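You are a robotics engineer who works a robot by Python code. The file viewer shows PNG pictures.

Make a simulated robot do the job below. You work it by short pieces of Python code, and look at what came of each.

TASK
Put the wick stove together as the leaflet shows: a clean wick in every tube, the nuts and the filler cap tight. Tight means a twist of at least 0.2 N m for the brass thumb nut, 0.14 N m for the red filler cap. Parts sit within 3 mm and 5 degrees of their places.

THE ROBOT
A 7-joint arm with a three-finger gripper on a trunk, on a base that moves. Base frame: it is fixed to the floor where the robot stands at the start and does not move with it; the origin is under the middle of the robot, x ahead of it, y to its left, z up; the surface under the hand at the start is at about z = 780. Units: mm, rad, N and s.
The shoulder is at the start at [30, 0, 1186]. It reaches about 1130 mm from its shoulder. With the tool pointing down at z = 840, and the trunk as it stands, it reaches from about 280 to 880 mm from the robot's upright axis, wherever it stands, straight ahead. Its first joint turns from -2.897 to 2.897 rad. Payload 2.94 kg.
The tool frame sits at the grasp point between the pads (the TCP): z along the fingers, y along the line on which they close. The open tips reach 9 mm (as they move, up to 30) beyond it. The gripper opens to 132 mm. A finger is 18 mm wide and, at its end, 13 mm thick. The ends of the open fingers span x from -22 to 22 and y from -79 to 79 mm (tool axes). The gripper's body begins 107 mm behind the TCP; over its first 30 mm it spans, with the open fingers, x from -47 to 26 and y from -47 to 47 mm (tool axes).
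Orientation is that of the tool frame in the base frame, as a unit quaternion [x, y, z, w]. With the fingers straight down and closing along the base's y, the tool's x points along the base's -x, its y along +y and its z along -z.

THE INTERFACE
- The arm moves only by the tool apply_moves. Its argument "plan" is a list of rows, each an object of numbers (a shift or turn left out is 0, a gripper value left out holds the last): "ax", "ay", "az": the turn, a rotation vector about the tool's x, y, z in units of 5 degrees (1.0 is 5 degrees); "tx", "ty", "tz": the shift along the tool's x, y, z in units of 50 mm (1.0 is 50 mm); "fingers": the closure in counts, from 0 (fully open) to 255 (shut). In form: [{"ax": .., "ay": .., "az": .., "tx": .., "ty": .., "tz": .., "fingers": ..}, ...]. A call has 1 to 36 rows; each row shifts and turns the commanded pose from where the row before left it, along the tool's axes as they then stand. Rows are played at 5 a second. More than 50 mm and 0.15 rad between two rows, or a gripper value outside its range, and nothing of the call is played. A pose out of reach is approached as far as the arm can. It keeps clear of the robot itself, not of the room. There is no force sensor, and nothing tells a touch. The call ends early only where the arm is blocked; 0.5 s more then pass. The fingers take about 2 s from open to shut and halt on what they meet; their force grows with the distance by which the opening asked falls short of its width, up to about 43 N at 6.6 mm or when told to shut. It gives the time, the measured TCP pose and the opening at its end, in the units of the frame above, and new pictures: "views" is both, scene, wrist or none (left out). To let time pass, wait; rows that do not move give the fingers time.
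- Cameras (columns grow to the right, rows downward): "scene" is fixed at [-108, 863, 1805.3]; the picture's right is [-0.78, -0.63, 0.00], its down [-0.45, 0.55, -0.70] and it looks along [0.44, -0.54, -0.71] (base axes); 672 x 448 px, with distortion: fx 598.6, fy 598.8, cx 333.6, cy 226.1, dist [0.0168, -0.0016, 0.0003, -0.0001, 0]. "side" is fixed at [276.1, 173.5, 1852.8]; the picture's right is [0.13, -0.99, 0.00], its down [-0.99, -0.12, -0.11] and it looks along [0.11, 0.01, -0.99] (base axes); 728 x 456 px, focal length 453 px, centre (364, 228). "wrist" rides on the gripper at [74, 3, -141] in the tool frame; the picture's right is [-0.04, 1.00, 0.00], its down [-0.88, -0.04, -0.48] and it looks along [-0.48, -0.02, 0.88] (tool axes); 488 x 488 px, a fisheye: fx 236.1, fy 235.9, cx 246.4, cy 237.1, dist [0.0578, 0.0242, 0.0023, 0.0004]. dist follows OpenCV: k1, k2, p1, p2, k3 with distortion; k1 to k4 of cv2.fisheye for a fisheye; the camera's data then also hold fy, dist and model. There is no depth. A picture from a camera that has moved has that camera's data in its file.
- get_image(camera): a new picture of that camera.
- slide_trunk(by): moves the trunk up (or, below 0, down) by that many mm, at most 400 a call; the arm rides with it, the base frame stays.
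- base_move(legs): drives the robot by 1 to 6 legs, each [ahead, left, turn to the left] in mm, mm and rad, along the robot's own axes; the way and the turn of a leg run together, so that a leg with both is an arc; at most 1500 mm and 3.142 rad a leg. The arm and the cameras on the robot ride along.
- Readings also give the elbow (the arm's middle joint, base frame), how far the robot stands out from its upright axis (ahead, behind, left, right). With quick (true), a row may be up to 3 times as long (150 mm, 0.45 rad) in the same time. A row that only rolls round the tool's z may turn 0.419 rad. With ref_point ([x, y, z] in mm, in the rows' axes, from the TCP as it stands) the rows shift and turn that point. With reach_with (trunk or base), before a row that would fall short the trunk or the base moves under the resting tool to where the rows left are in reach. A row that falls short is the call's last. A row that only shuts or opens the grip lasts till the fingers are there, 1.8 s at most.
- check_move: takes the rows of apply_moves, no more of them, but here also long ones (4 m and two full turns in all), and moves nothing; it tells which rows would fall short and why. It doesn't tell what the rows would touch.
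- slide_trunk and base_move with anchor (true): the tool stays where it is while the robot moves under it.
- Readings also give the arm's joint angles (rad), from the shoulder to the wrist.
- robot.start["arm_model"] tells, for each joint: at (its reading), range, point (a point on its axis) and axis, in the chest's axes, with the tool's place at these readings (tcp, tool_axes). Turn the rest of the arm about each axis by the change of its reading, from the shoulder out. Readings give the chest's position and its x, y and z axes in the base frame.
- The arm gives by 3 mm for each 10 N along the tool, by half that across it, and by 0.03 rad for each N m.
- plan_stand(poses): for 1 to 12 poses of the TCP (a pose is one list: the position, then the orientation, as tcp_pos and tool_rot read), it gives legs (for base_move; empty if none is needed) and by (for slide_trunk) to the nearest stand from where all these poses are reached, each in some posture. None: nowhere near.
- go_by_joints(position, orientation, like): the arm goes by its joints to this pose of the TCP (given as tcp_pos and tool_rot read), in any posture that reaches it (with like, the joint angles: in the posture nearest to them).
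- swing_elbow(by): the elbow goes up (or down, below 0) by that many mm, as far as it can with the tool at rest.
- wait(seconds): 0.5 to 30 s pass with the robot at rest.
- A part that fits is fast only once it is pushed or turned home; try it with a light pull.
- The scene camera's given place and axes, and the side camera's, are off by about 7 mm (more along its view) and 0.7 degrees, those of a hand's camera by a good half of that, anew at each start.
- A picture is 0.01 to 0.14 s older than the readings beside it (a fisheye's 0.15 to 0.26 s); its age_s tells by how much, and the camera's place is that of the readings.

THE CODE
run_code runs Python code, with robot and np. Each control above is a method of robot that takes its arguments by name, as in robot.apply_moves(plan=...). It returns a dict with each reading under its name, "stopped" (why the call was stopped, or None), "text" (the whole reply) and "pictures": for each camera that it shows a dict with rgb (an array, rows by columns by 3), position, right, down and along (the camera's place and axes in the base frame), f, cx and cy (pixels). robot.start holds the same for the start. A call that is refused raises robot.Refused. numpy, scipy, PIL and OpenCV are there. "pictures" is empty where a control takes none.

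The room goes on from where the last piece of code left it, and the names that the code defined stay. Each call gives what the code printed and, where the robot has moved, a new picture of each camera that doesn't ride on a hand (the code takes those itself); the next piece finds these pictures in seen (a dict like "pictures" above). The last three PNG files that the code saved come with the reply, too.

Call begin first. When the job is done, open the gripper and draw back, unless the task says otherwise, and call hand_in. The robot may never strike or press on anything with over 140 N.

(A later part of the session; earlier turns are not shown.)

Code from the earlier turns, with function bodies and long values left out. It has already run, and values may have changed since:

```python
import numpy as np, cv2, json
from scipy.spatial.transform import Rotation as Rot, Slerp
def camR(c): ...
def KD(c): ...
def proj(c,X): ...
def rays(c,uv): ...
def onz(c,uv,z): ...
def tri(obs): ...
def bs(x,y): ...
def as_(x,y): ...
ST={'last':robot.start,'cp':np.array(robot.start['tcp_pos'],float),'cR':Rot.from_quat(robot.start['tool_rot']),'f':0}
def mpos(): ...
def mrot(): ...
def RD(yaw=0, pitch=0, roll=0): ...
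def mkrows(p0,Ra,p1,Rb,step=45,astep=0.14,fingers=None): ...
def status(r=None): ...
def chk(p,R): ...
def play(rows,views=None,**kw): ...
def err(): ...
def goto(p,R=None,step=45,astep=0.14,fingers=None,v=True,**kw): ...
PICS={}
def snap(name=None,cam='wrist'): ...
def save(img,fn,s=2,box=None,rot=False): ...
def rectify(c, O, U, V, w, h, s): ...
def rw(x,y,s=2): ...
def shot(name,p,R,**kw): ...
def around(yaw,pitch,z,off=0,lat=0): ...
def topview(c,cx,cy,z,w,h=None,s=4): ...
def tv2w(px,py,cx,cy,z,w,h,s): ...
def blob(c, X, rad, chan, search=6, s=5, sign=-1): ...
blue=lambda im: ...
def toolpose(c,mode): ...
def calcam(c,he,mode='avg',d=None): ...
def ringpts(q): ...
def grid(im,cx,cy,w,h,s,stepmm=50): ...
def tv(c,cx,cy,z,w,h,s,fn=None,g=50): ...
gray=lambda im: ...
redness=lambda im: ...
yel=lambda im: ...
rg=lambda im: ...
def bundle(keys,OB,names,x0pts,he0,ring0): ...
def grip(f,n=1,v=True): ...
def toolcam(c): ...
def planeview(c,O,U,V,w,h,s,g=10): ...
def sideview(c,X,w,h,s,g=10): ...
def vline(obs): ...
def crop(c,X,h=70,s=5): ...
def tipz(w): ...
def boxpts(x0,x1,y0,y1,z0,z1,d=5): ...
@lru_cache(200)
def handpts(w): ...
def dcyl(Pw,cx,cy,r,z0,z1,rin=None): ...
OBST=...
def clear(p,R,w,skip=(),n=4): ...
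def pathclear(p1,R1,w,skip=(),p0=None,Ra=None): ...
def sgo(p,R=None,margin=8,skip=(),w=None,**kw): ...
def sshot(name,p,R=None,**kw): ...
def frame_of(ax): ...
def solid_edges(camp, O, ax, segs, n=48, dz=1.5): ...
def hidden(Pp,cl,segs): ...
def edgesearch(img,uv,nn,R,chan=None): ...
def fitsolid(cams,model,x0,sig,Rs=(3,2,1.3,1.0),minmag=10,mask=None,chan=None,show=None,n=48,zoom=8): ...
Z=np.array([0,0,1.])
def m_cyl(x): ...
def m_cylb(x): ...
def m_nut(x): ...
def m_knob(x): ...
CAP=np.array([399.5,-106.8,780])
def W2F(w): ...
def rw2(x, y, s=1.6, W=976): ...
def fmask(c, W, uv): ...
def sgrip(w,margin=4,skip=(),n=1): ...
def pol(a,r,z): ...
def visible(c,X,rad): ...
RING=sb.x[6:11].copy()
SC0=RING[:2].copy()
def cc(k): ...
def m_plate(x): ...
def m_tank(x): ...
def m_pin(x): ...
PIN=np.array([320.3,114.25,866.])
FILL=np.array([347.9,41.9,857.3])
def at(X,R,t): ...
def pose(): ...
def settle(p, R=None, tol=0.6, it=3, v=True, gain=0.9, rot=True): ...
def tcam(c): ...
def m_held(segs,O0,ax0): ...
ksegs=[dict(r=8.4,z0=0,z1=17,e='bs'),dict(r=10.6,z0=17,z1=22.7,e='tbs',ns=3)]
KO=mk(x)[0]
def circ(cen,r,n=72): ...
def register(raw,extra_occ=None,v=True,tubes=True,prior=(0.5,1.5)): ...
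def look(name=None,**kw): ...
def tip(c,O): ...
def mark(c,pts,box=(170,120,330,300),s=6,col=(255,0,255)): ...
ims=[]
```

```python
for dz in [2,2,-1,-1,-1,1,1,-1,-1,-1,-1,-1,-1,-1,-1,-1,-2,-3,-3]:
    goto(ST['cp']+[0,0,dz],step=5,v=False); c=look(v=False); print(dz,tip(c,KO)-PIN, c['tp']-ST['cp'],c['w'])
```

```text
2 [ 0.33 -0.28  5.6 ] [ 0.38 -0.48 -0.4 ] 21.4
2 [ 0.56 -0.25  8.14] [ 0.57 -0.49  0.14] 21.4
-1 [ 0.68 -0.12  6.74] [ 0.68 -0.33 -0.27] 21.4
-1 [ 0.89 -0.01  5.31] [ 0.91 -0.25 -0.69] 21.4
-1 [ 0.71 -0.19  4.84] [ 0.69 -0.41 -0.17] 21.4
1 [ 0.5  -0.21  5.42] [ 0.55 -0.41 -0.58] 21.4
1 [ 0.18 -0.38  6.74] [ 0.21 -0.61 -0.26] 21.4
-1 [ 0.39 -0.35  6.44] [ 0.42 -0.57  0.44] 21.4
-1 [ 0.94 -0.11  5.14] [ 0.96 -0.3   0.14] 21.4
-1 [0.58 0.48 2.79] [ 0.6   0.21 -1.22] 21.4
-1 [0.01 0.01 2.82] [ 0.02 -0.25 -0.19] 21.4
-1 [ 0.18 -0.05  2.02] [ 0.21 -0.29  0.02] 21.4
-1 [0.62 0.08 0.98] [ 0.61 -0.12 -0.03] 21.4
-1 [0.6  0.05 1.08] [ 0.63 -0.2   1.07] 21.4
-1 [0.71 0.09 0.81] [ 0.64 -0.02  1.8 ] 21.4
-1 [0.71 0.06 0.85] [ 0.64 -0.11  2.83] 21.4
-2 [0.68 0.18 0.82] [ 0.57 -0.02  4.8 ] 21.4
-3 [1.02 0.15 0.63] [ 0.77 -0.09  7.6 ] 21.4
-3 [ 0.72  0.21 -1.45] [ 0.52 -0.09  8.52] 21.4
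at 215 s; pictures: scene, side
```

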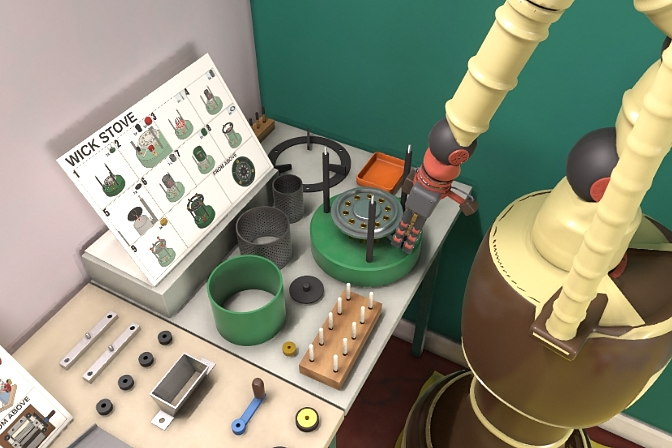

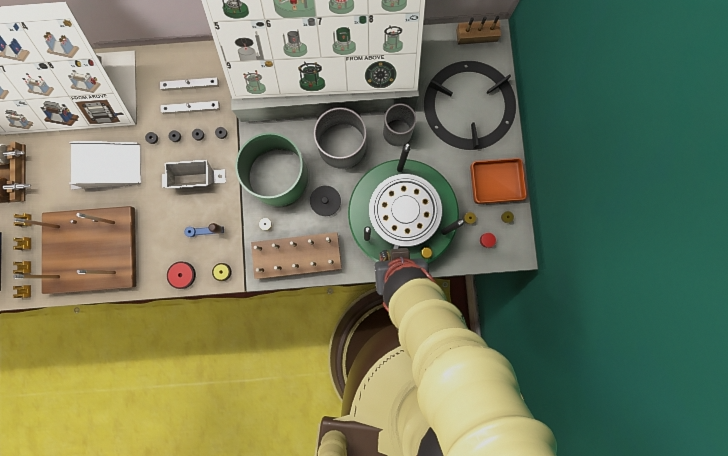

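```python
im1=mark(c,[np.vstack([circ(PIN,2.7,16)[0]]),circ(tip(c,KO),8.4,30)[0]],box=(220,165,275,245),s=8)
PICS['kp1']=c
goto(ST['cp']+[0,0,8],step=5,v=False); c=look(v=True); print(tip(c,KO)-PIN, c['tp']-ST['cp'],c['w'])
im2=mark(c,[np.vstack([circ(PIN,2.7,16)[0]]),circ(tip(c,KO),8.4,30)[0]],box=(220,165,275,245),s=8)
save(np.hstack([ims[-4],im1,im2]),'a.png',1)
```

```text
register n 2 d [-0.04  0.9   0.24  0.13 -0.54  0.8 ] rms px 0.08
[ 0.9   0.09 -1.62] [ 0.88 -0.14  0.37] 21.1
at 216 s; pictures: scene, side, a.png
```

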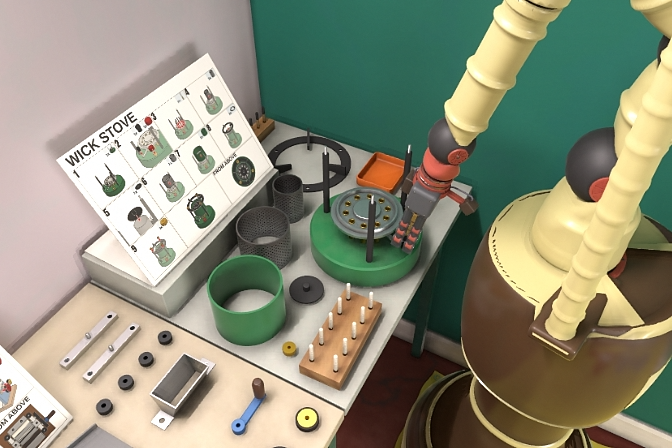

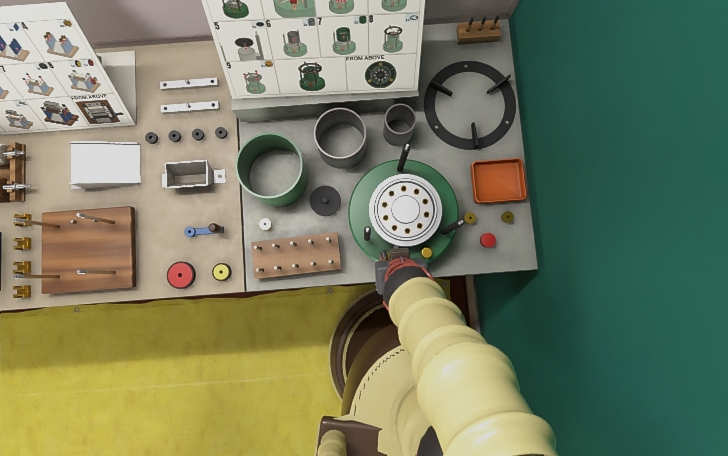

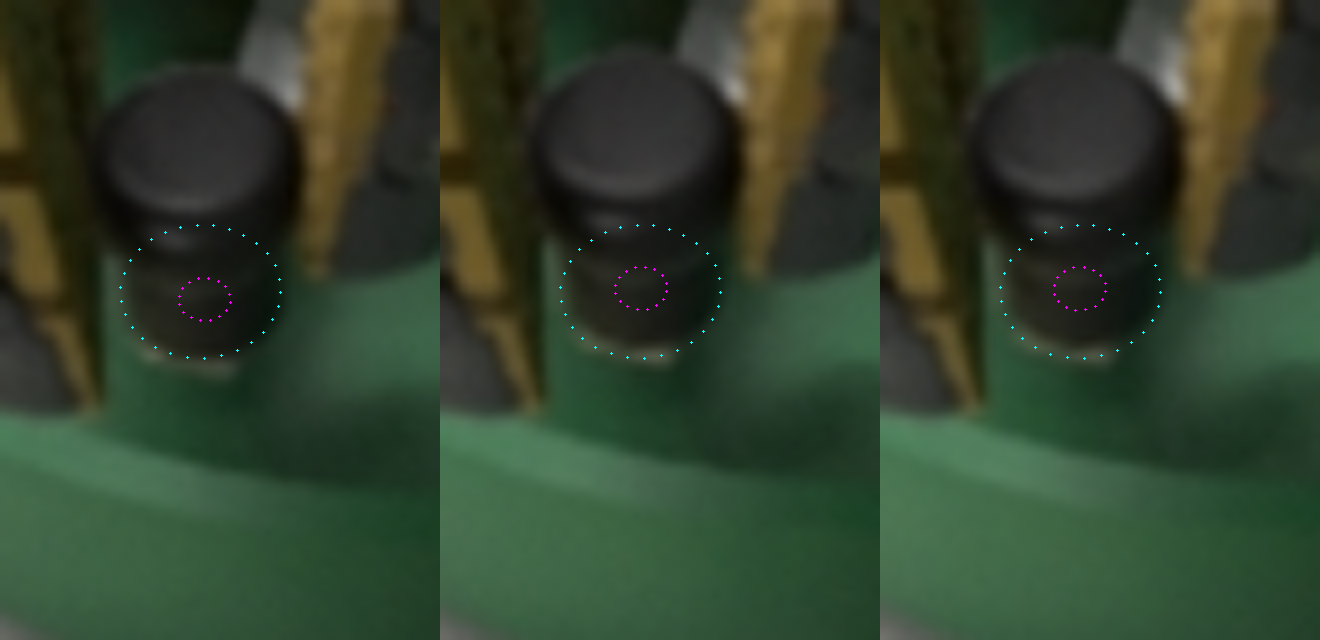

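```python
for dz in [0.5,0.5,0.5,0.4]:
    goto(ST['cp']+[0,0,dz],step=5,v=False); c=look(v=False); print(dz,tip(c,KO)-PIN, c['tp']-ST['cp'],c['w'],ST['last']['tcp_pos'])
im3=mark(c,[np.vstack([circ(PIN,2.7,16)[0]]),circ(tip(c,KO),8.4,30)[0]],box=(220,165,275,245),s=8)
save(np.hstack([im2,im3]),'a.png',1)
```

```text
0.5 [ 0.88  0.14 -1.75] [ 0.89 -0.07 -0.25] 21.1 [317.9, 111.8, 903.4]
0.5 [ 0.87  0.1  -1.74] [ 0.89 -0.1  -0.74] 21.1 [317.9, 111.8, 903.4]
0.5 [ 0.9   0.08 -1.75] [ 0.93 -0.11 -1.26] 21.1 [317.9, 111.8, 903.4]
0.4 [ 1.02  0.08 -1.85] [ 1.04 -0.13 -1.76] 21.1 [317.9, 111.8, 903.4]
at 220 s; pictures: scene, side, a.png
```

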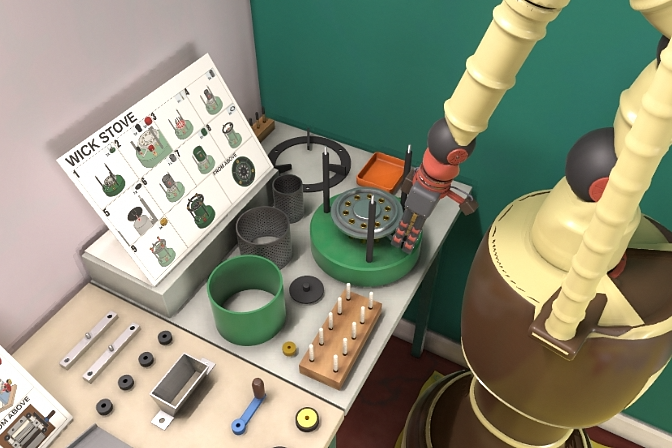

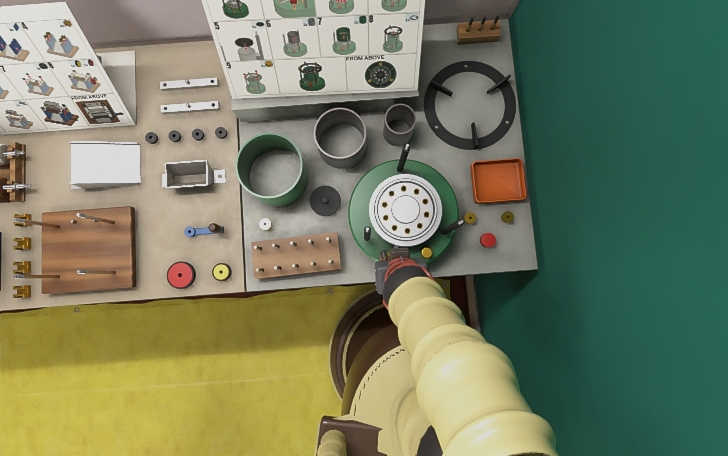

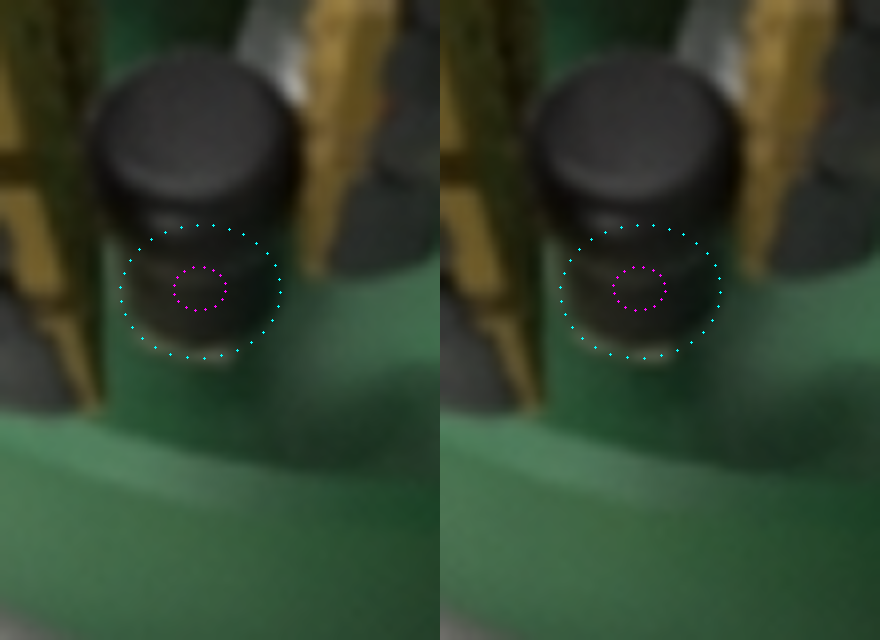

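```python
goto(ST['cp']+[0,0,-7],step=5); goto(ST['cp']+[0,0,4.5],step=5)
grip(W2F(45),1)
OBST['lever']=(320.3,114.25,11,862,895)
goto(ST['cp']+[0,0,45],step=20); c=look('kp2')
print(fitsolid([c],lambda x:(np.array([x[0],x[1],x[2]]),Z,ksegs),[*PIN[:2],867],[.3,.3,3],mask=fmask,show='b.png',minmag=6))
save(c,'a.png',2,rot=True)
sgo([300,0,960],RD(0,0)); sgo([380,-107,900],RD(0,0)); print(ST['last']['text'])
```

```text
t 220.4 tcp [317.8, 111.8, 903.3] err [ 0.95 -1.07  4.45] [ 0.49 -0.29 -0.09] w 21.1
t 220.8 tcp [317.9, 111.8, 903.3] err [ 1.05 -1.07 -0.05] [ 0.48 -0.18 -0.09] w 21.1
grip 168 w 45.2 t 221.9
t 223.0 tcp [316.9, 110.8, 946.8] err [ 0.05 -2.07 -1.55] [ 0.48 -0.18 -0.09] w 45.2
register n 5 d [-0.29 -0.24 -0.42 -0.33  0.53  0.4 ] rms px 0.09
(array([321.04, 114.41, 866.54]), array([0.41, 0.11, 0.75]), 0.13984403967836714)
clear (24.1, 'tips', 'lever', np.float64(0.1))
t 225.1 tcp [300.8, -1.8, 958.9] err [ 0.8 -1.8 -1.1] [ 0.34 -0.23  0.11] w 45.2
clear (27.7, 'fing', 'postR', np.float64(0.54))
t 227.0 tcp [380.5, -106.1, 898.7] err [ 0.5  0.9 -1.3] [ 0.34 -0.11  0.11] w 45.2
time_s: 227.0
tcp_pos: [380.5, -106.1, 898.7]
tool_rot: [-0.001, 1.0, 0.003, 0.001]
gripper_width: 45.2
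joint angles: [0.302, 0.208, 0.367, 2.267, 0.023, 0.297, -0.323]
elbow: [224.4, -60.5, 1548.5]
joints allow a turn about the tool's z of: [3.316, -2.618]
trunk travel left (down, up): [-237.0, 303.0]
robot x, y, heading: [-1.6, 3.8, 0.003]
stands out: [439.0, 270.0, 271.0, 270.0]
chest position: [2.2, -0.5, 1164.5]
chest axes: [[1.0, 0.0, -0.0016], [0.0, 1.0, -0.0001], [0.0016, 0.0001, 1.0]]
at 227 s; pictures: scene, side, b.png, a.png
```

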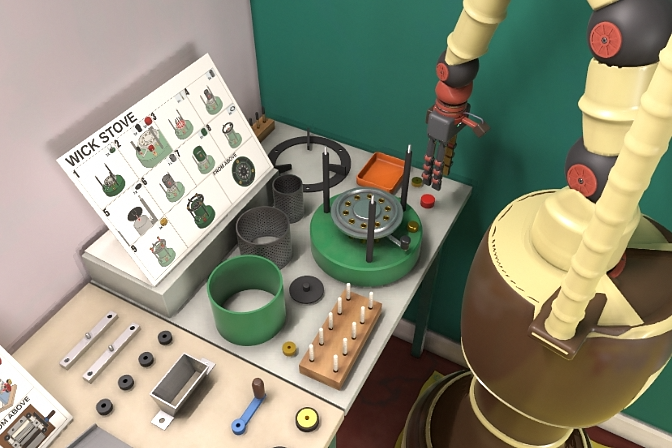

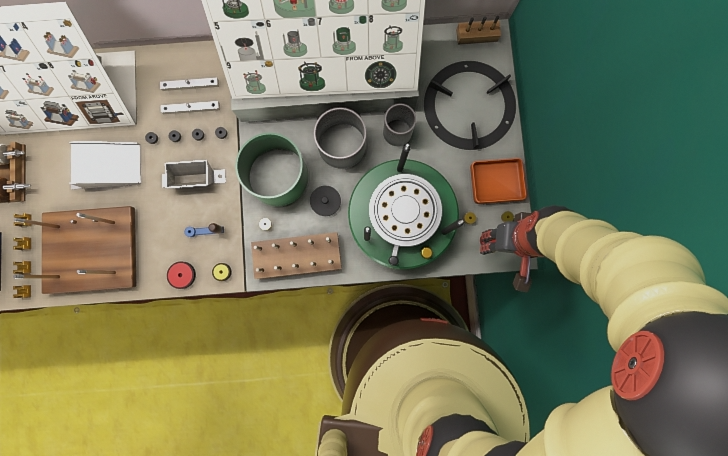

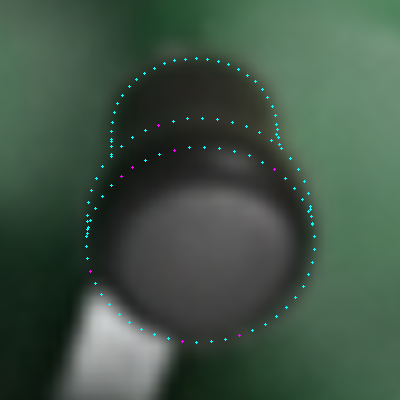

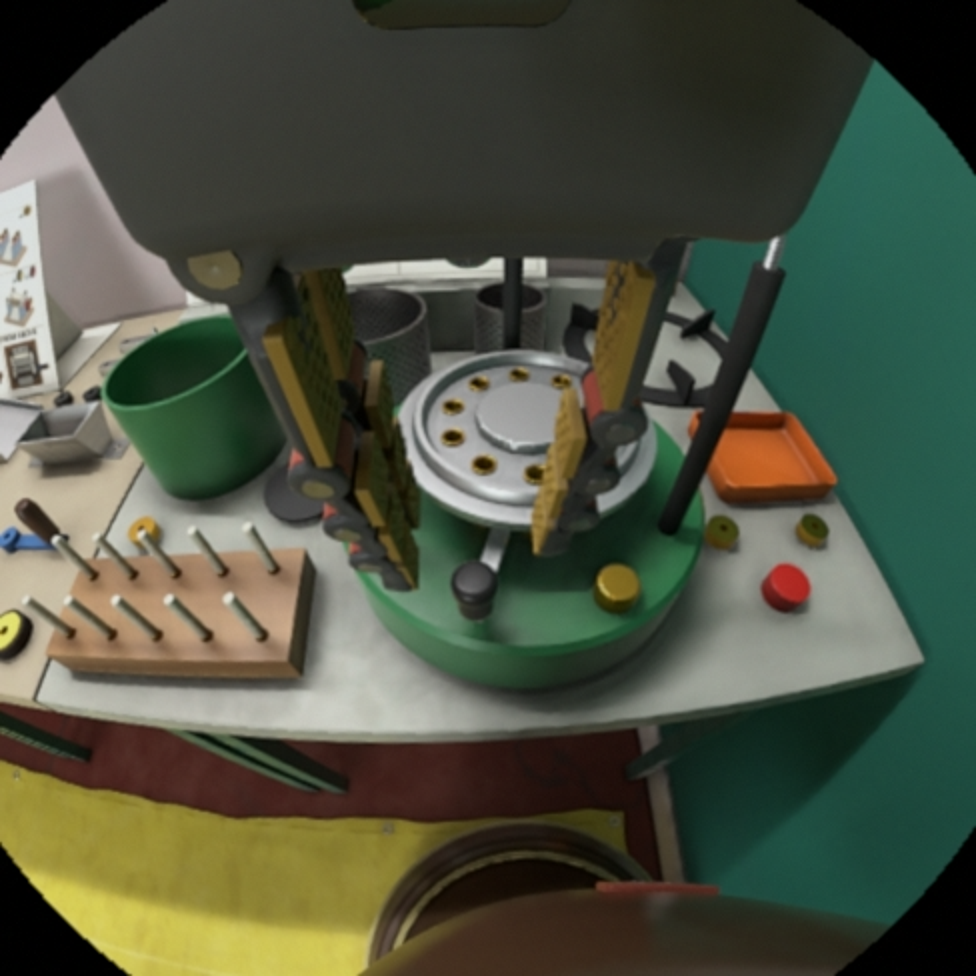

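```python
POST={n_:SC0+100.3*np.array([np.cos(a),np.sin(a)]) for n_,a in zip('FLR',RING[4]+np.array([0,2,4])*np.pi/3)}
print(np.degrees(np.arctan2(*(FILL[:2]-SC0)[::-1])),np.linalg.norm(FILL[:2]-SC0))
for yaw in range(-30,111,10):
    R=RD(yaw,0); p=np.array([*FILL[:2],846+30.])
    R2=RD(yaw,15); p2=at([*FILL[:2],855],R2,[0,0,26])
    print(yaw,clear(p,R,34,('fill','tank'),2),clear(p,R,42,('fill','tank'),1),'| tilt',clear(p2,R2,42,('fill','tank'),1))
```

```text
-144.78023137787903 102.82263053956359
-30 [(-3.4, 'fing', 'plate'), (-2.5, 'fing', 'rim')] [(-3.3, 'fing', 'plate')] | tilt [(-3.2, 'fing', 'plate')]
-20 [(-3.4, 'fing', 'plate'), (-2.3, 'fing', 'rim')] [(-3.3, 'fing', 'plate')] | tilt [(-3.2, 'fing', 'plate')]
-10 [(-3.4, 'fing', 'plate'), (-2.0, 'fing', 'rim')] [(-3.3, 'fing', 'plate')] | tilt [(-3.2, 'fing', 'plate')]
0 [(-3.4, 'fing', 'plate'), (-2.0, 'fing', 'rim')] [(-3.3, 'fing', 'plate')] | tilt [(-2.6, 'fing', 'plate')]
10 [(-3.4, 'fing', 'plate'), (1.1, 'fing', 'rim')] [(-3.3, 'fing', 'plate')] | tilt [(-1.4, 'fing', 'plate')]
20 [(-3.4, 'fing', 'plate'), (3.9, 'palm', 'postR')] [(-3.3, 'fing', 'plate')] | tilt [(3.0, 'fing', 'plate')]
30 [(-1.1, 'fing', 'plate'), (2.5, 'palm', 'postR')] [(-0.6, 'fing', 'plate')] | tilt [(6.6, 'fing', 'plate')]
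40 [(2.9, 'fing', 'plate'), (6.3, 'palm', 'postR')] [(4.3, 'fing', 'plate')] | tilt [(10.9, 'fing', 'plate')]
50 [(7.6, 'fing', 'plate'), (8.3, 'palm', 'postR')] [(8.3, 'palm', 'postR')] | tilt [(11.9, 'fing', 'postR')]
60 [(3.5, 'fing', 'plate'), (8.4, 'fing', 'postR')] [(3.4, 'fing', 'plate')] | tilt [(8.8, 'palm', 'postR')]
70 [(-2.7, 'fing', 'plate'), (6.5, 'palm', 'postR')] [(-3.3, 'fing', 'plate')] | tilt [(4.1, 'fing', 'plate')]
80 [(-3.4, 'fing', 'plate'), (2.9, 'palm', 'postR')] [(-3.3, 'fing', 'plate')] | tilt [(-1.9, 'fing', 'plate')]
90 [(-3.4, 'fing', 'plate'), (-1.3, 'fing', 'rim')] [(-3.3, 'fing', 'plate')] | tilt [(-2.5, 'palm', 'postR')]
100 [(-3.4, 'fing', 'plate'), (-2.0, 'fing', 'rim')] [(-3.3, 'fing', 'plate')] | tilt [(-5.6, 'fing', 'postR')]
110 [(-3.4, 'fing', 'plate'), (-2.3, 'fing', 'rim')] [(-3.3, 'fing', 'plate')] | tilt [(-6.0, 'palm', 'postR')]
at 227 s; pictures: none, as the robot has not moved
```

```python
PT_=20
for yaw in range(10,91,10):
    R2=RD(yaw,PT_); p2=at([*FILL[:2],851.5],R2,[0,0,30])
    print(yaw,clear(p2,R2,34,('fill',),2),clear(p2,R2,42,('fill',),2))
Rc=RD(0,PT_); pc=at([*CAP[:2],790],Rc,[0,0,30]); print(pc,clear(pc,Rc,50,('cap',)))
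sgrip(50); sgo(pc+[0,0,35],Rc); 
q,Rq,c=pose(); ST['last']=robot.wait(seconds=0.5); q,Rq,c=pose()
csegs=[dict(r=16.8,z0=1,z1=17.2,e='tbs')]
x,sd,_=fitsolid([c],lambda x:(np.array([x[0],x[1],780.5]),Z,csegs),CAP[:2],[3,3],mask=fmask,chan=redness,show='b.png'); print(x,q-pc)
save(c,'a.png',2,rot=True)
```

```text
10 [(1.2, 'fing', 'plate'), (2.0, 'tips', 'tank')] [(1.0, 'fing', 'plate'), (2.2, 'tips', 'tank')]
20 [(2.0, 'tips', 'tank'), (5.9, 'fing', 'plate')] [(2.2, 'tips', 'tank'), (5.9, 'fing', 'plate')]
30 [(2.0, 'tips', 'tank'), (9.4, 'fing', 'plate')] [(2.2, 'tips', 'tank'), (9.8, 'fing', 'plate')]
40 [(2.1, 'tips', 'tank'), (12.6, 'fing', 'plate')] [(2.8, 'tips', 'tank'), (13.8, 'fing', 'plate')]
50 [(3.0, 'tips', 'tank'), (16.3, 'fing', 'plate')] [(3.6, 'tips', 'tank'), (13.5, 'fing', 'postR')]
60 [(3.3, 'tips', 'tank'), (14.5, 'fing', 'plate')] [(4.4, 'tips', 'tank'), (10.5, 'fing', 'postR')]
70 [(3.8, 'tips', 'tank'), (7.7, 'palm', 'postR')] [(5.0, 'tips', 'tank'), (7.5, 'fing', 'plate')]
80 [(2.7, 'fing', 'plate'), (2.9, 'palm', 'postR')] [(1.6, 'fing', 'plate'), (2.9, 'palm', 'postR')]
90 [(-2.6, 'palm', 'postR'), (-2.5, 'fing', 'postR')] [(-2.6, 'palm', 'postR'), (-2.5, 'fing', 'postR')]
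[ 389.24 -106.8   818.19] [(3.1, 'tips', 'table'), (14.2, 'tips', 'nutB'), (22.8, 'fing', 'table'), (29.5, 'fing', 'nutB')]
grip 158 w 50.0 t 228.0
clear (23.2, 'tips', 'cap', np.float64(1.0))
t 230.1 tcp [388.8, -105.5, 850.9] err [-0.44  1.3  -2.29] [ 0.02  0.08 -0.11] w 50.0
[ 399.19 -106.03] [ 0.44  0.7  32.73]
at 231 s; pictures: scene, side, b.png, a.png
```

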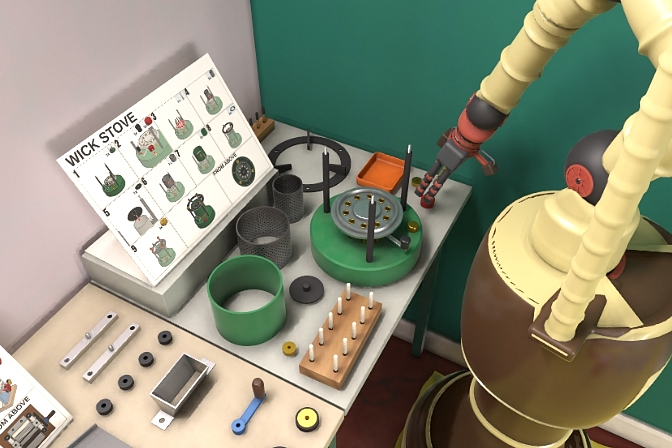

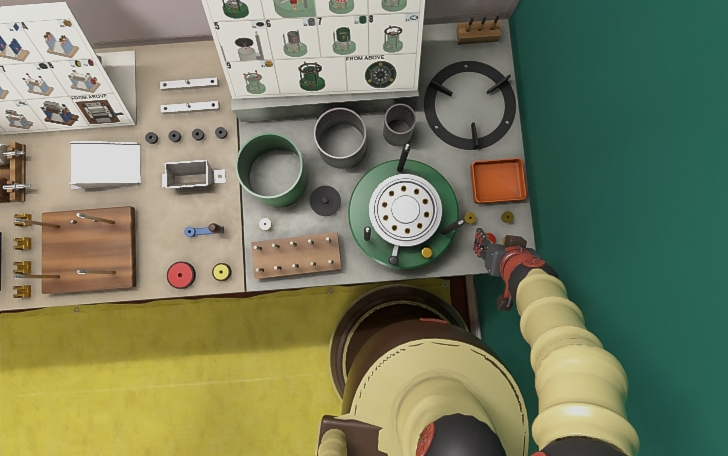

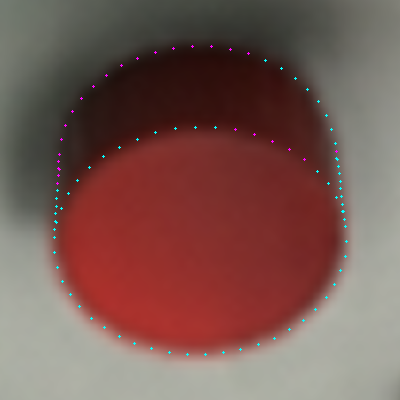

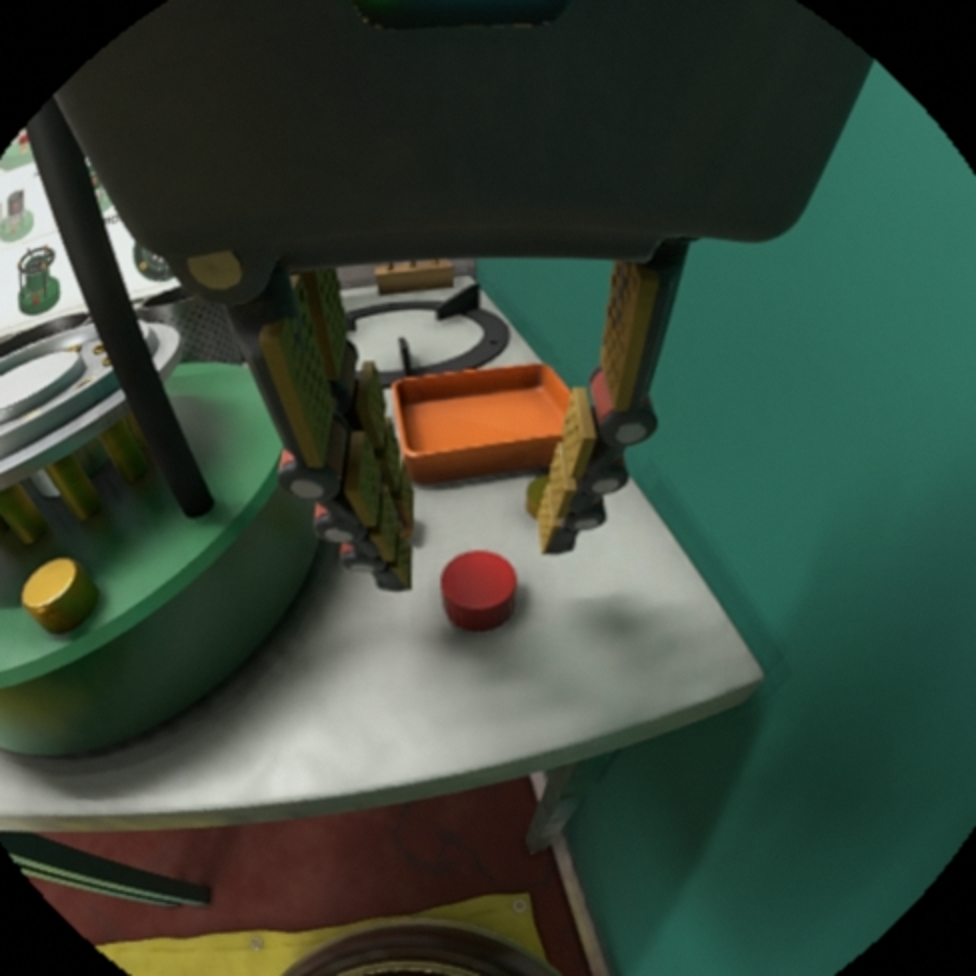

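```python
tgt=at([*x,790],Rc,[0,0,30])
goto(ST['cp']+(tgt-q),step=12); ST['last']=robot.wait(seconds=0.5); c=cc(snap('cg0')); print(c['tp']-tgt)
x,sd,_=fitsolid([c],lambda x:(np.array([x[0],x[1],780.5]),Z,csegs),CAP[:2],[3,3],mask=fmask,chan=redness)
CO=c['tR'].T@(np.array([*x,780.5])-c['tp']); cup=c['tR'].T@Z; print('cap bottom in tool',CO,'top',CO+17.2*cup)
if abs(CO[1])>0.8: goto(ST['cp']+ST['cR'].apply([0,CO[1],0]))
grip(W2F(39)); grip(W2F(25),2); snap('cg1')
goto(ST['cp']+[0,0,30],step=15); ST['last']=robot.wait(seconds=0.5); snap('cg2')
mc=m_held(csegs,CO*[1,0,1],cup)
for k in['cg0','cg1','cg2']:
    xx,sd,r_=fitsolid([tcam(PICS[k])],mc,np.zeros(5),[2,2,0.5,3,3],show='b.png',minmag=6,Rs=(2,1.3,1),chan=redness,mask=fmask); print(xx,sd,mc(xx)[0])
save(np.hstack([PICS[k]['rgb'][170:270,195:305] for k in['cg0','cg1','cg2']]),'a.png',5,rot=True)
```

```text
t 231.8 tcp [388.3, -105.9, 819.1] err [-0.19  0.83 -1.37] [ 0.13 -0.04 -0.09] w 50.0
[-0.52  0.07  0.95]
cap bottom in tool [ 3.11 -0.16 39.99] top [-2.76 -0.14 23.82]
grip 180 w 39.1 t 233.3
grip 207 w 33.7 t 234.7
t 235.6 tcp [388.1, -105.6, 848.1] err [-0.39  1.13 -2.37] [ 0.36 -0.15 -0.05] w 33.7
[-0.07 -0.28 -0.12  0.4   0.52] [0.45 0.17 0.39 0.46 0.57] [ 3.22 -0.28 40.07]
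[-1.05  0.03  2.36  0.38  2.76] [1.06 0.27 0.93 0.85 1.01] [ 3.29  0.03 37.41]
[ 0.31 -0.2   1.26 -1.65  3.42] [0.86 0.24 0.75 1.04 1.  ] [ 2.4  -0.19 38.9 ]
at 236 s; pictures: scene, side, b.png, a.png
```

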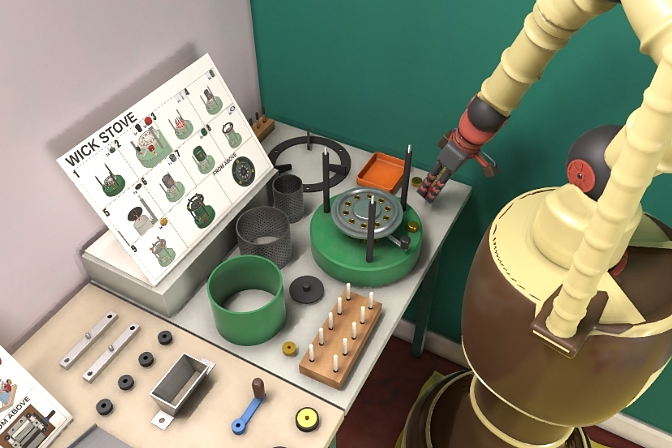

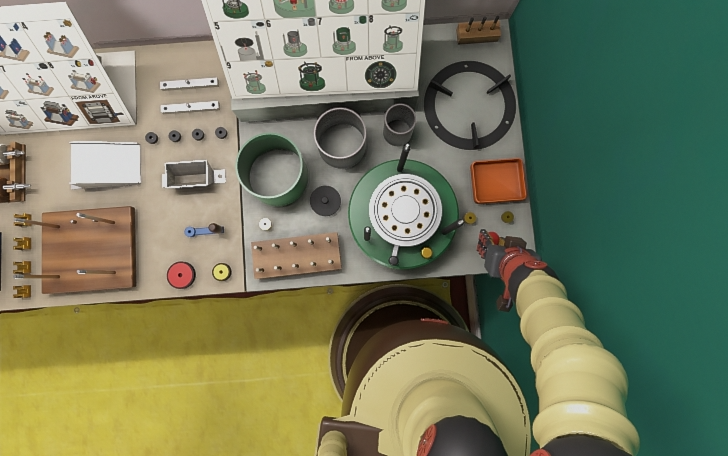

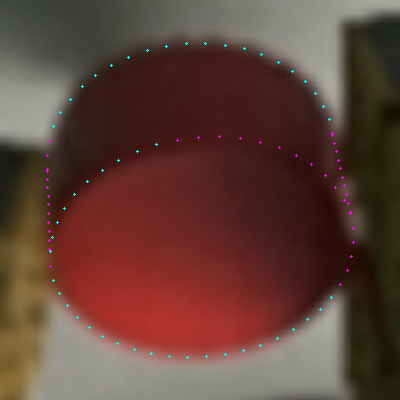

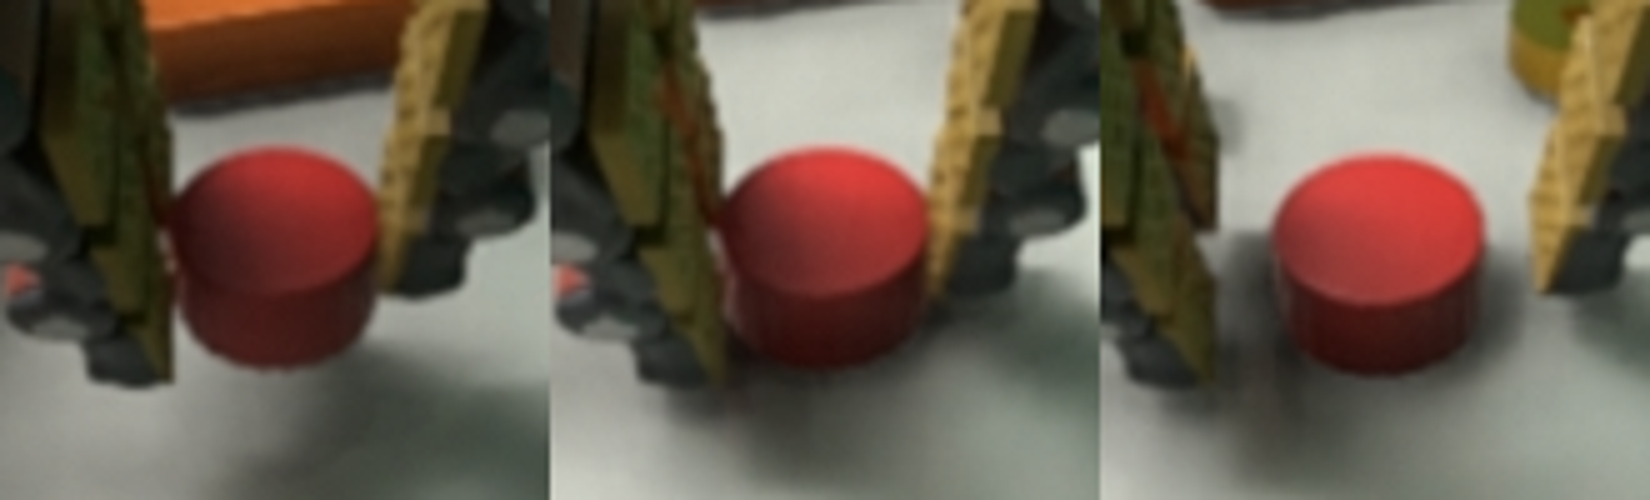

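```python
xx,sd,r_=fitsolid([tcam(PICS['cg2'])],mc,np.zeros(5),[2,2,0.01,.01,.01],minmag=6,Rs=(2,1.3,1),chan=redness,mask=fmask); CO=mc(xx)[0]; print(CO)
del OBST['cap']
Rf=RD(68,PT_); pf=at([*FILL[:2],857.5],Rf,CO)
print(robot.check_move(plan=mkrows(ST['cp'],ST['cR'],[330,-70,930],RD(30,PT_))+mkrows([330,-70,930],RD(30,PT_),pf+[0,0,20],Rf)+mkrows(pf+[0,0,20],Rf,pf-[0,0,14],Rf)+mkrows(pf-[0,0,14],Rf,at([*FILL[:2],843.5],RD(18,PT_),CO),RD(18,PT_)))['text'])
sgo(ST['cp']+[0,0,70]); sgo([320,-60,925],RD(40,PT_)); sgo(pf+[0,0,18],Rf,step=25,margin=5)
c=look('cp0'); print(tip(c,CO)-FILL,c['tp']-ST['cp'],np.degrees(np.arccos((c['tR']@cup)[2])))
save(mark(c,[circ(FILL,11.3,30)[0],circ(tip(c,CO),16.8,40)[0]]),'a.png',1); save(c,'w.png',2,rot=True); status()
```

```text
[ 1.75  0.39 40.48]
every row is in reach
clear (34.8, 'tips', 'table', np.float64(0.0))
t 237.5 tcp [388.6, -108.1, 919.1] err [ 0.11 -1.37 -1.37] [ 0.47  0.08 -0.03] w 33.7
clear (48.2, 'fing', 'postR', np.float64(0.43))
t 239.1 tcp [320.7, -62.0, 925.6] err [ 0.7 -2.   0.6] [0.38 0.01 0.35] w 33.7
Traceback (most recent call last):
  File "code49", line 6, in <module>
    sgo(ST['cp']+[0,0,70]); sgo([320,-60,925],RD(40,PT_)); sgo(pf+[0,0,18],Rf,step=25,margin=5)
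                                                           ~~~^^^^^^^^^^^^^^^^^^^^^^^^^^^^^^^^^
  File "code23", line 47, in sgo
    if pc[0]<margin: raise RuntimeError('too close %s'%(pc,))
                     ^^^^^^^^^^^^^^^^^^^^^^^^^^^^^^^^^^^^^^^^
RuntimeError: too close (4.8, 'tips', 'plate', np.float64(1.0))
at 239 s; pictures: scene, side
```

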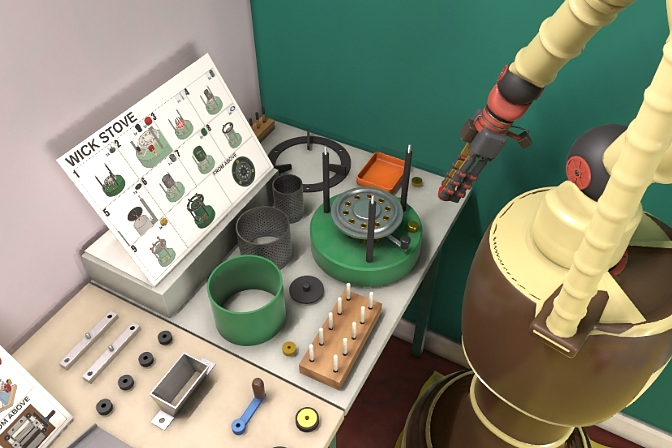

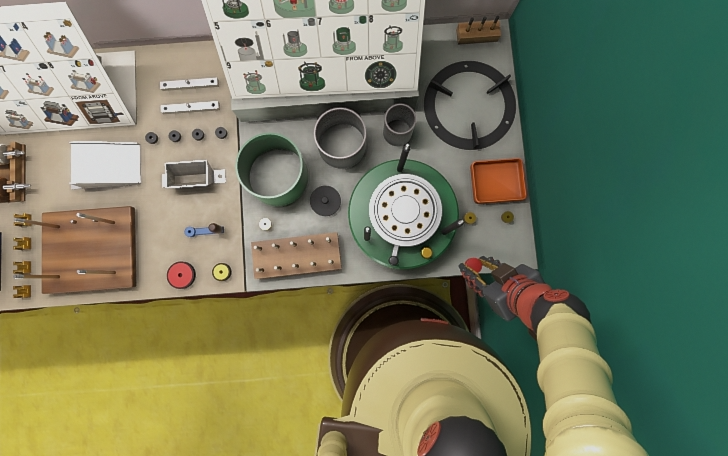

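```python
Rf=RD(55,PT_); pf=at([*FILL[:2],857.5],Rf,CO)
sgo(pf+[-15,-12,25],Rf,step=25,margin=5); sgo(pf+[0,0,12],Rf,step=10,margin=5)
c=look('cp0'); print(tip(c,CO)-FILL,c['tp']-ST['cp'],np.degrees(np.arccos((c['tR']@cup)[2])))
save(mark(c,[circ(FILL,11.3,30)[0],circ(FILL-[0,0,16],11.3,30)[0],circ(tip(c,CO),16.8,40)[0]]),'a.png',1); save(c,'w.png',2,rot=True); status()
```

```text
clear (27.6, 'fing', 'postR', np.float64(1.0))
t 241.0 tcp [327.1, 19.8, 920.5] err [ 0.88  0.12 -0.64] [ 0.36  0.07 -0.16] w 33.7
clear (11.7, 'tips', 'plate', np.float64(1.0))
t 242.1 tcp [342.0, 30.5, 907.0] err [ 0.78 -1.18 -1.14] [ 0.31 -0.08 -0.18] w 33.7
register n 4 d [ 0.29 -0.27 -0.17 -0.33  0.28 -1.02] rms px 0.13
[ 0.49 -0.99 11.19] [ 0.42 -1.2  -1.07] 0.35554907328394286
t 242.6 tcp [341.7, 30.5, 907.2] rot [-0.453, 0.874, 0.082, 0.156] w 33.7 j [0.178, -0.607, 1.286, 2.012, 0.85, 0.436, -1.911] stop None
at 243 s; pictures: scene, side, a.png, w.png
```

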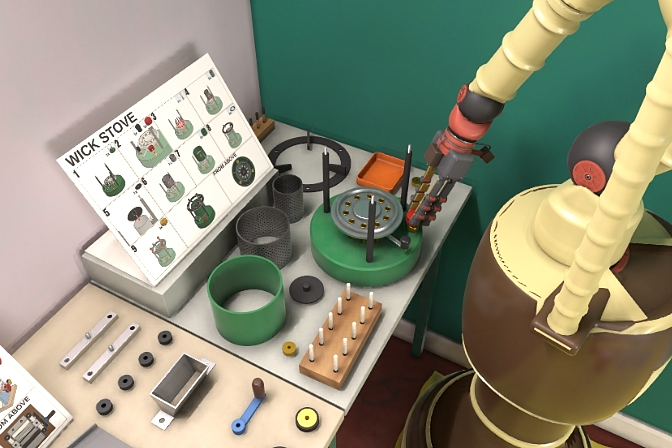

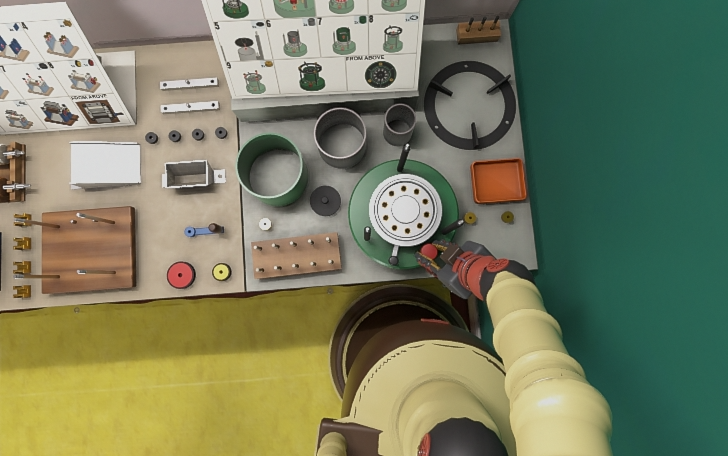

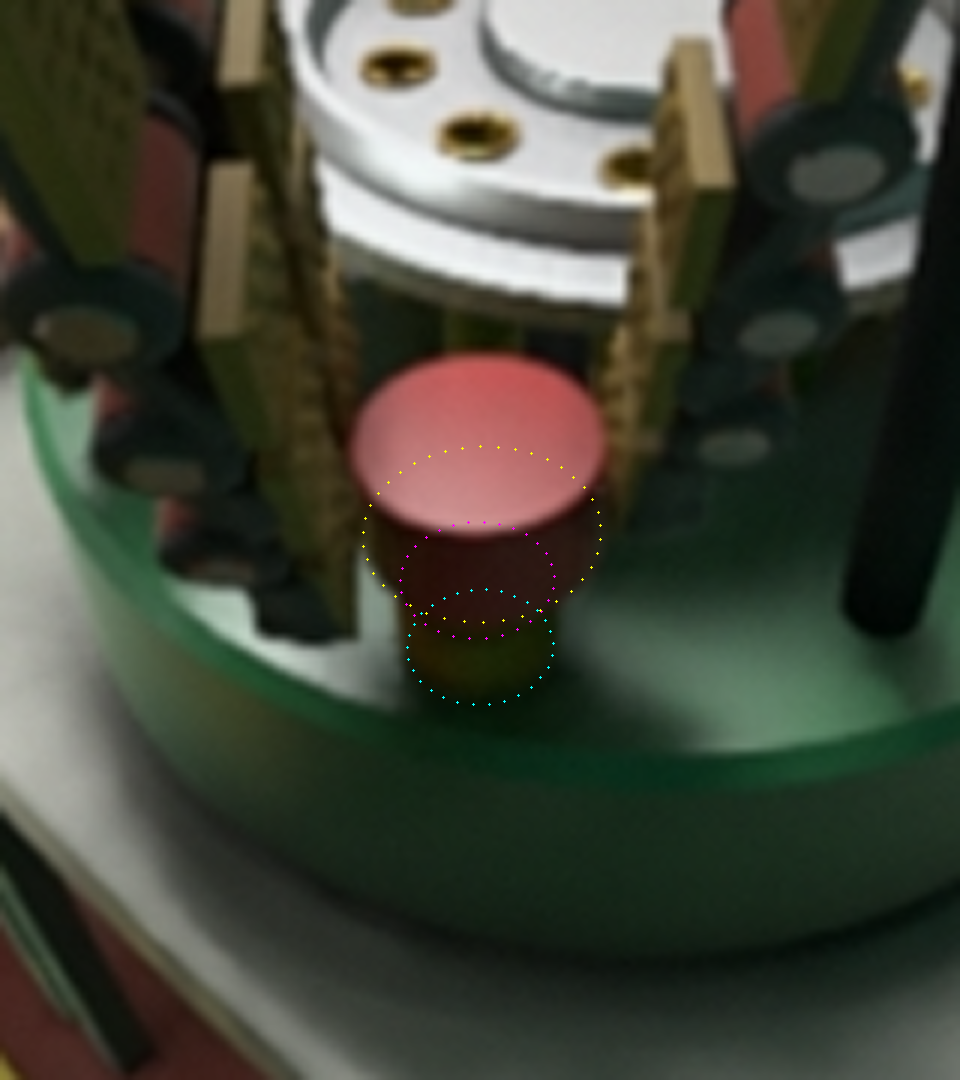

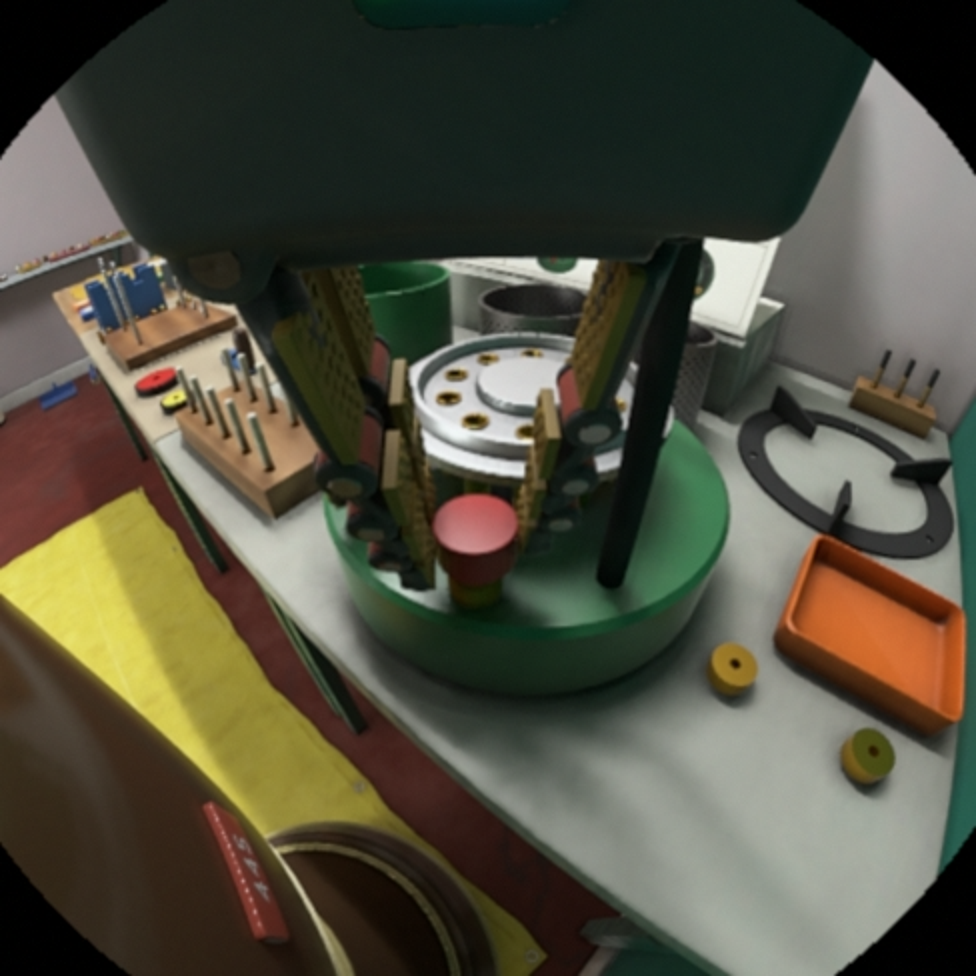

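```python
goto(ST['cp']+[-0.5,1.0,-8],step=5,v=False); c=look(v=False); print(tip(c,CO)-FILL,c['tp']-ST['cp'])
for dz in [4,3,3,2,2,2,2]:
    goto(ST['cp']+[0,0,-dz],step=5,v=False); c=look(v=False); e=c['tp']-ST['cp']; print(dz,tip(c,CO)-FILL,e,c['w'])
    if e[2]>1.2: break
save(mark(c,[circ(FILL-[0,0,16],11.3,30)[0],circ(tip(c,CO),16.8,40)[0]],box=(190,150,310,270)),'a.png',1)
```

```text
[-0.13 -0.08  3.21] [ 0.3  -1.29 -1.06]
4 [ 0.53  0.11 -1.23] [ 0.94 -1.11 -1.5 ] 33.7
3 [ 0.29  1.3  -3.94] [ 0.71  0.07 -1.21] 33.7
3 [ 0.35  0.49 -6.79] [ 0.78 -0.75 -1.06] 33.7
2 [ 0.11  0.52 -8.58] [ 0.57 -0.76 -0.86] 33.7
2 [ 0.15  0.53 -8.56] [ 0.58 -0.74  1.15] 33.7
2 [ 0.1   0.33 -8.75] [ 0.45 -1.01  2.93] 33.3
at 250 s; pictures: scene, side, a.png
```

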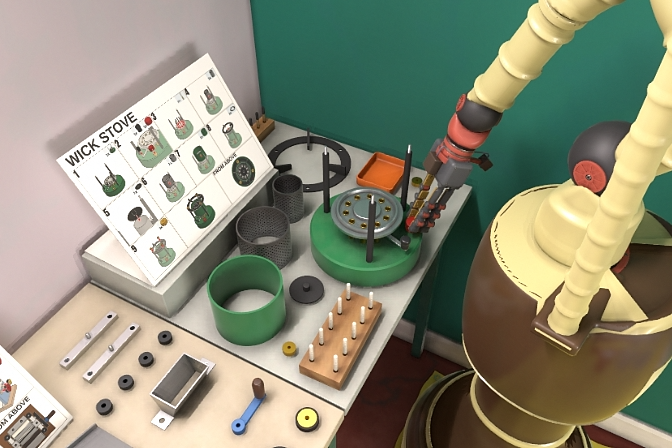

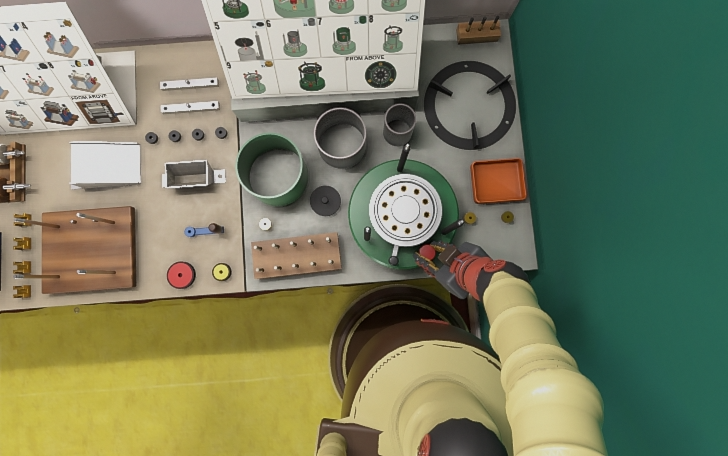

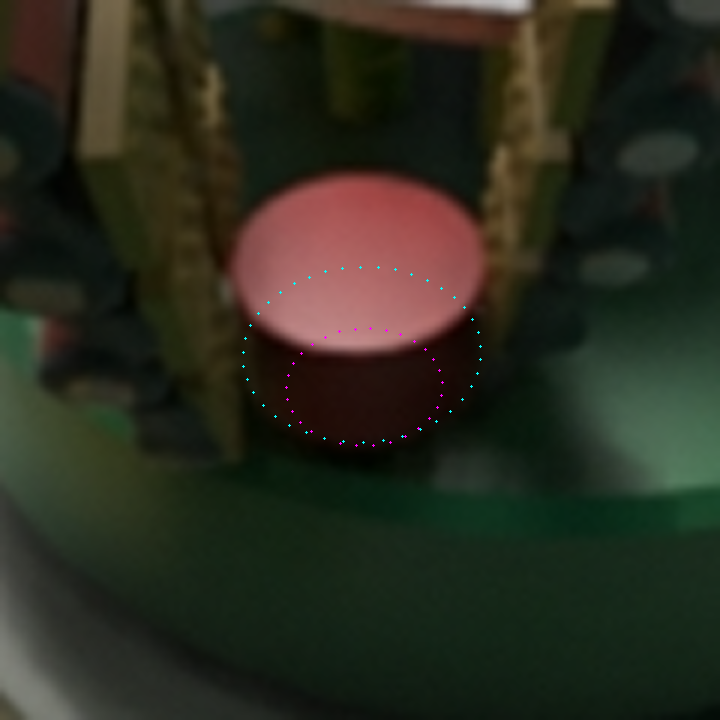

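```python
def path(poses,**kw):
    rows=[];p,R=ST['cp'],ST['cR']
    for p1,R1 in poses:
        rows+=mkrows(p,R,p1,R1); p,R=np.array(p1,float),R1
    return play(rows,**kw)
def arc(axis,deg,dz=0,stepdeg=5,dxy=(0,0)):
    n=int(np.ceil(abs(deg)/stepdeg)); A=np.array([axis[0],axis[1],0.]); poses=[]
    for i in range(1,n+1):
        Q=Rot.from_euler('z',deg*i/n,degrees=True); poses.append((A+Q.apply(ST['cp']-A)+np.array([*dxy,dz])*i/n,Q*ST['cR']))
    return path(poses)
def yawof(Rm):
    Rm=Rm.as_matrix() if isinstance(Rm,Rot) else Rm
    return np.degrees(np.arctan2(-Rm[0,1],Rm[1,1]))
def rep(c,O,X): print('  tip',tip(c,O)-X,'err',c['tp']-ST['cp'],'yaw %.2f lag %.2f'%(yawof(c['tR']),(yawof(c['tR'])-yawof(ST['cR'])+180)%360-180),'w',c['w'],'j7',ST['last']['joint angles'][6])
goto(ST['cp']+[0,0,2.2],v=False); c=look(v=False); rep(c,CO,FILL)
ax=(ST['cp']+ST['cR'].apply(CO))[:2]
arc(ax,-17,dz=-0.2); c=look(v=False); rep(c,CO,FILL)
arc(ax,-18,dz=-0.2); c=look(v=True); rep(c,CO,FILL)
save(mark(c,[circ(FILL-[0,0,16],11.3,30)[0],circ(tip(c,CO),16.8,40)[0]],box=(160,130,340,300)),'a.png',1)
```

```text
tip [ 0.17  0.32 -8.76] err [ 0.51 -1.    0.72] yaw 54.93 lag -0.07 w 33.3 j7 -1.962
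  tip [ 0.35 -0.34 -9.8 ] err [ 0.63 -1.49 -0.08] yaw 38.04 lag 0.04 w 33.3 j7 -1.766
register n 5 d [-0.07 -0.42 -0.35 -0.47 -0.08  0.79] rms px 0.60
  tip [ 0.92  0.18 -8.85] err [ 1.28 -0.99  1.09] yaw 20.28 lag 0.28 w 33.3 j7 -1.539
at 254 s; pictures: scene, side, a.png
```

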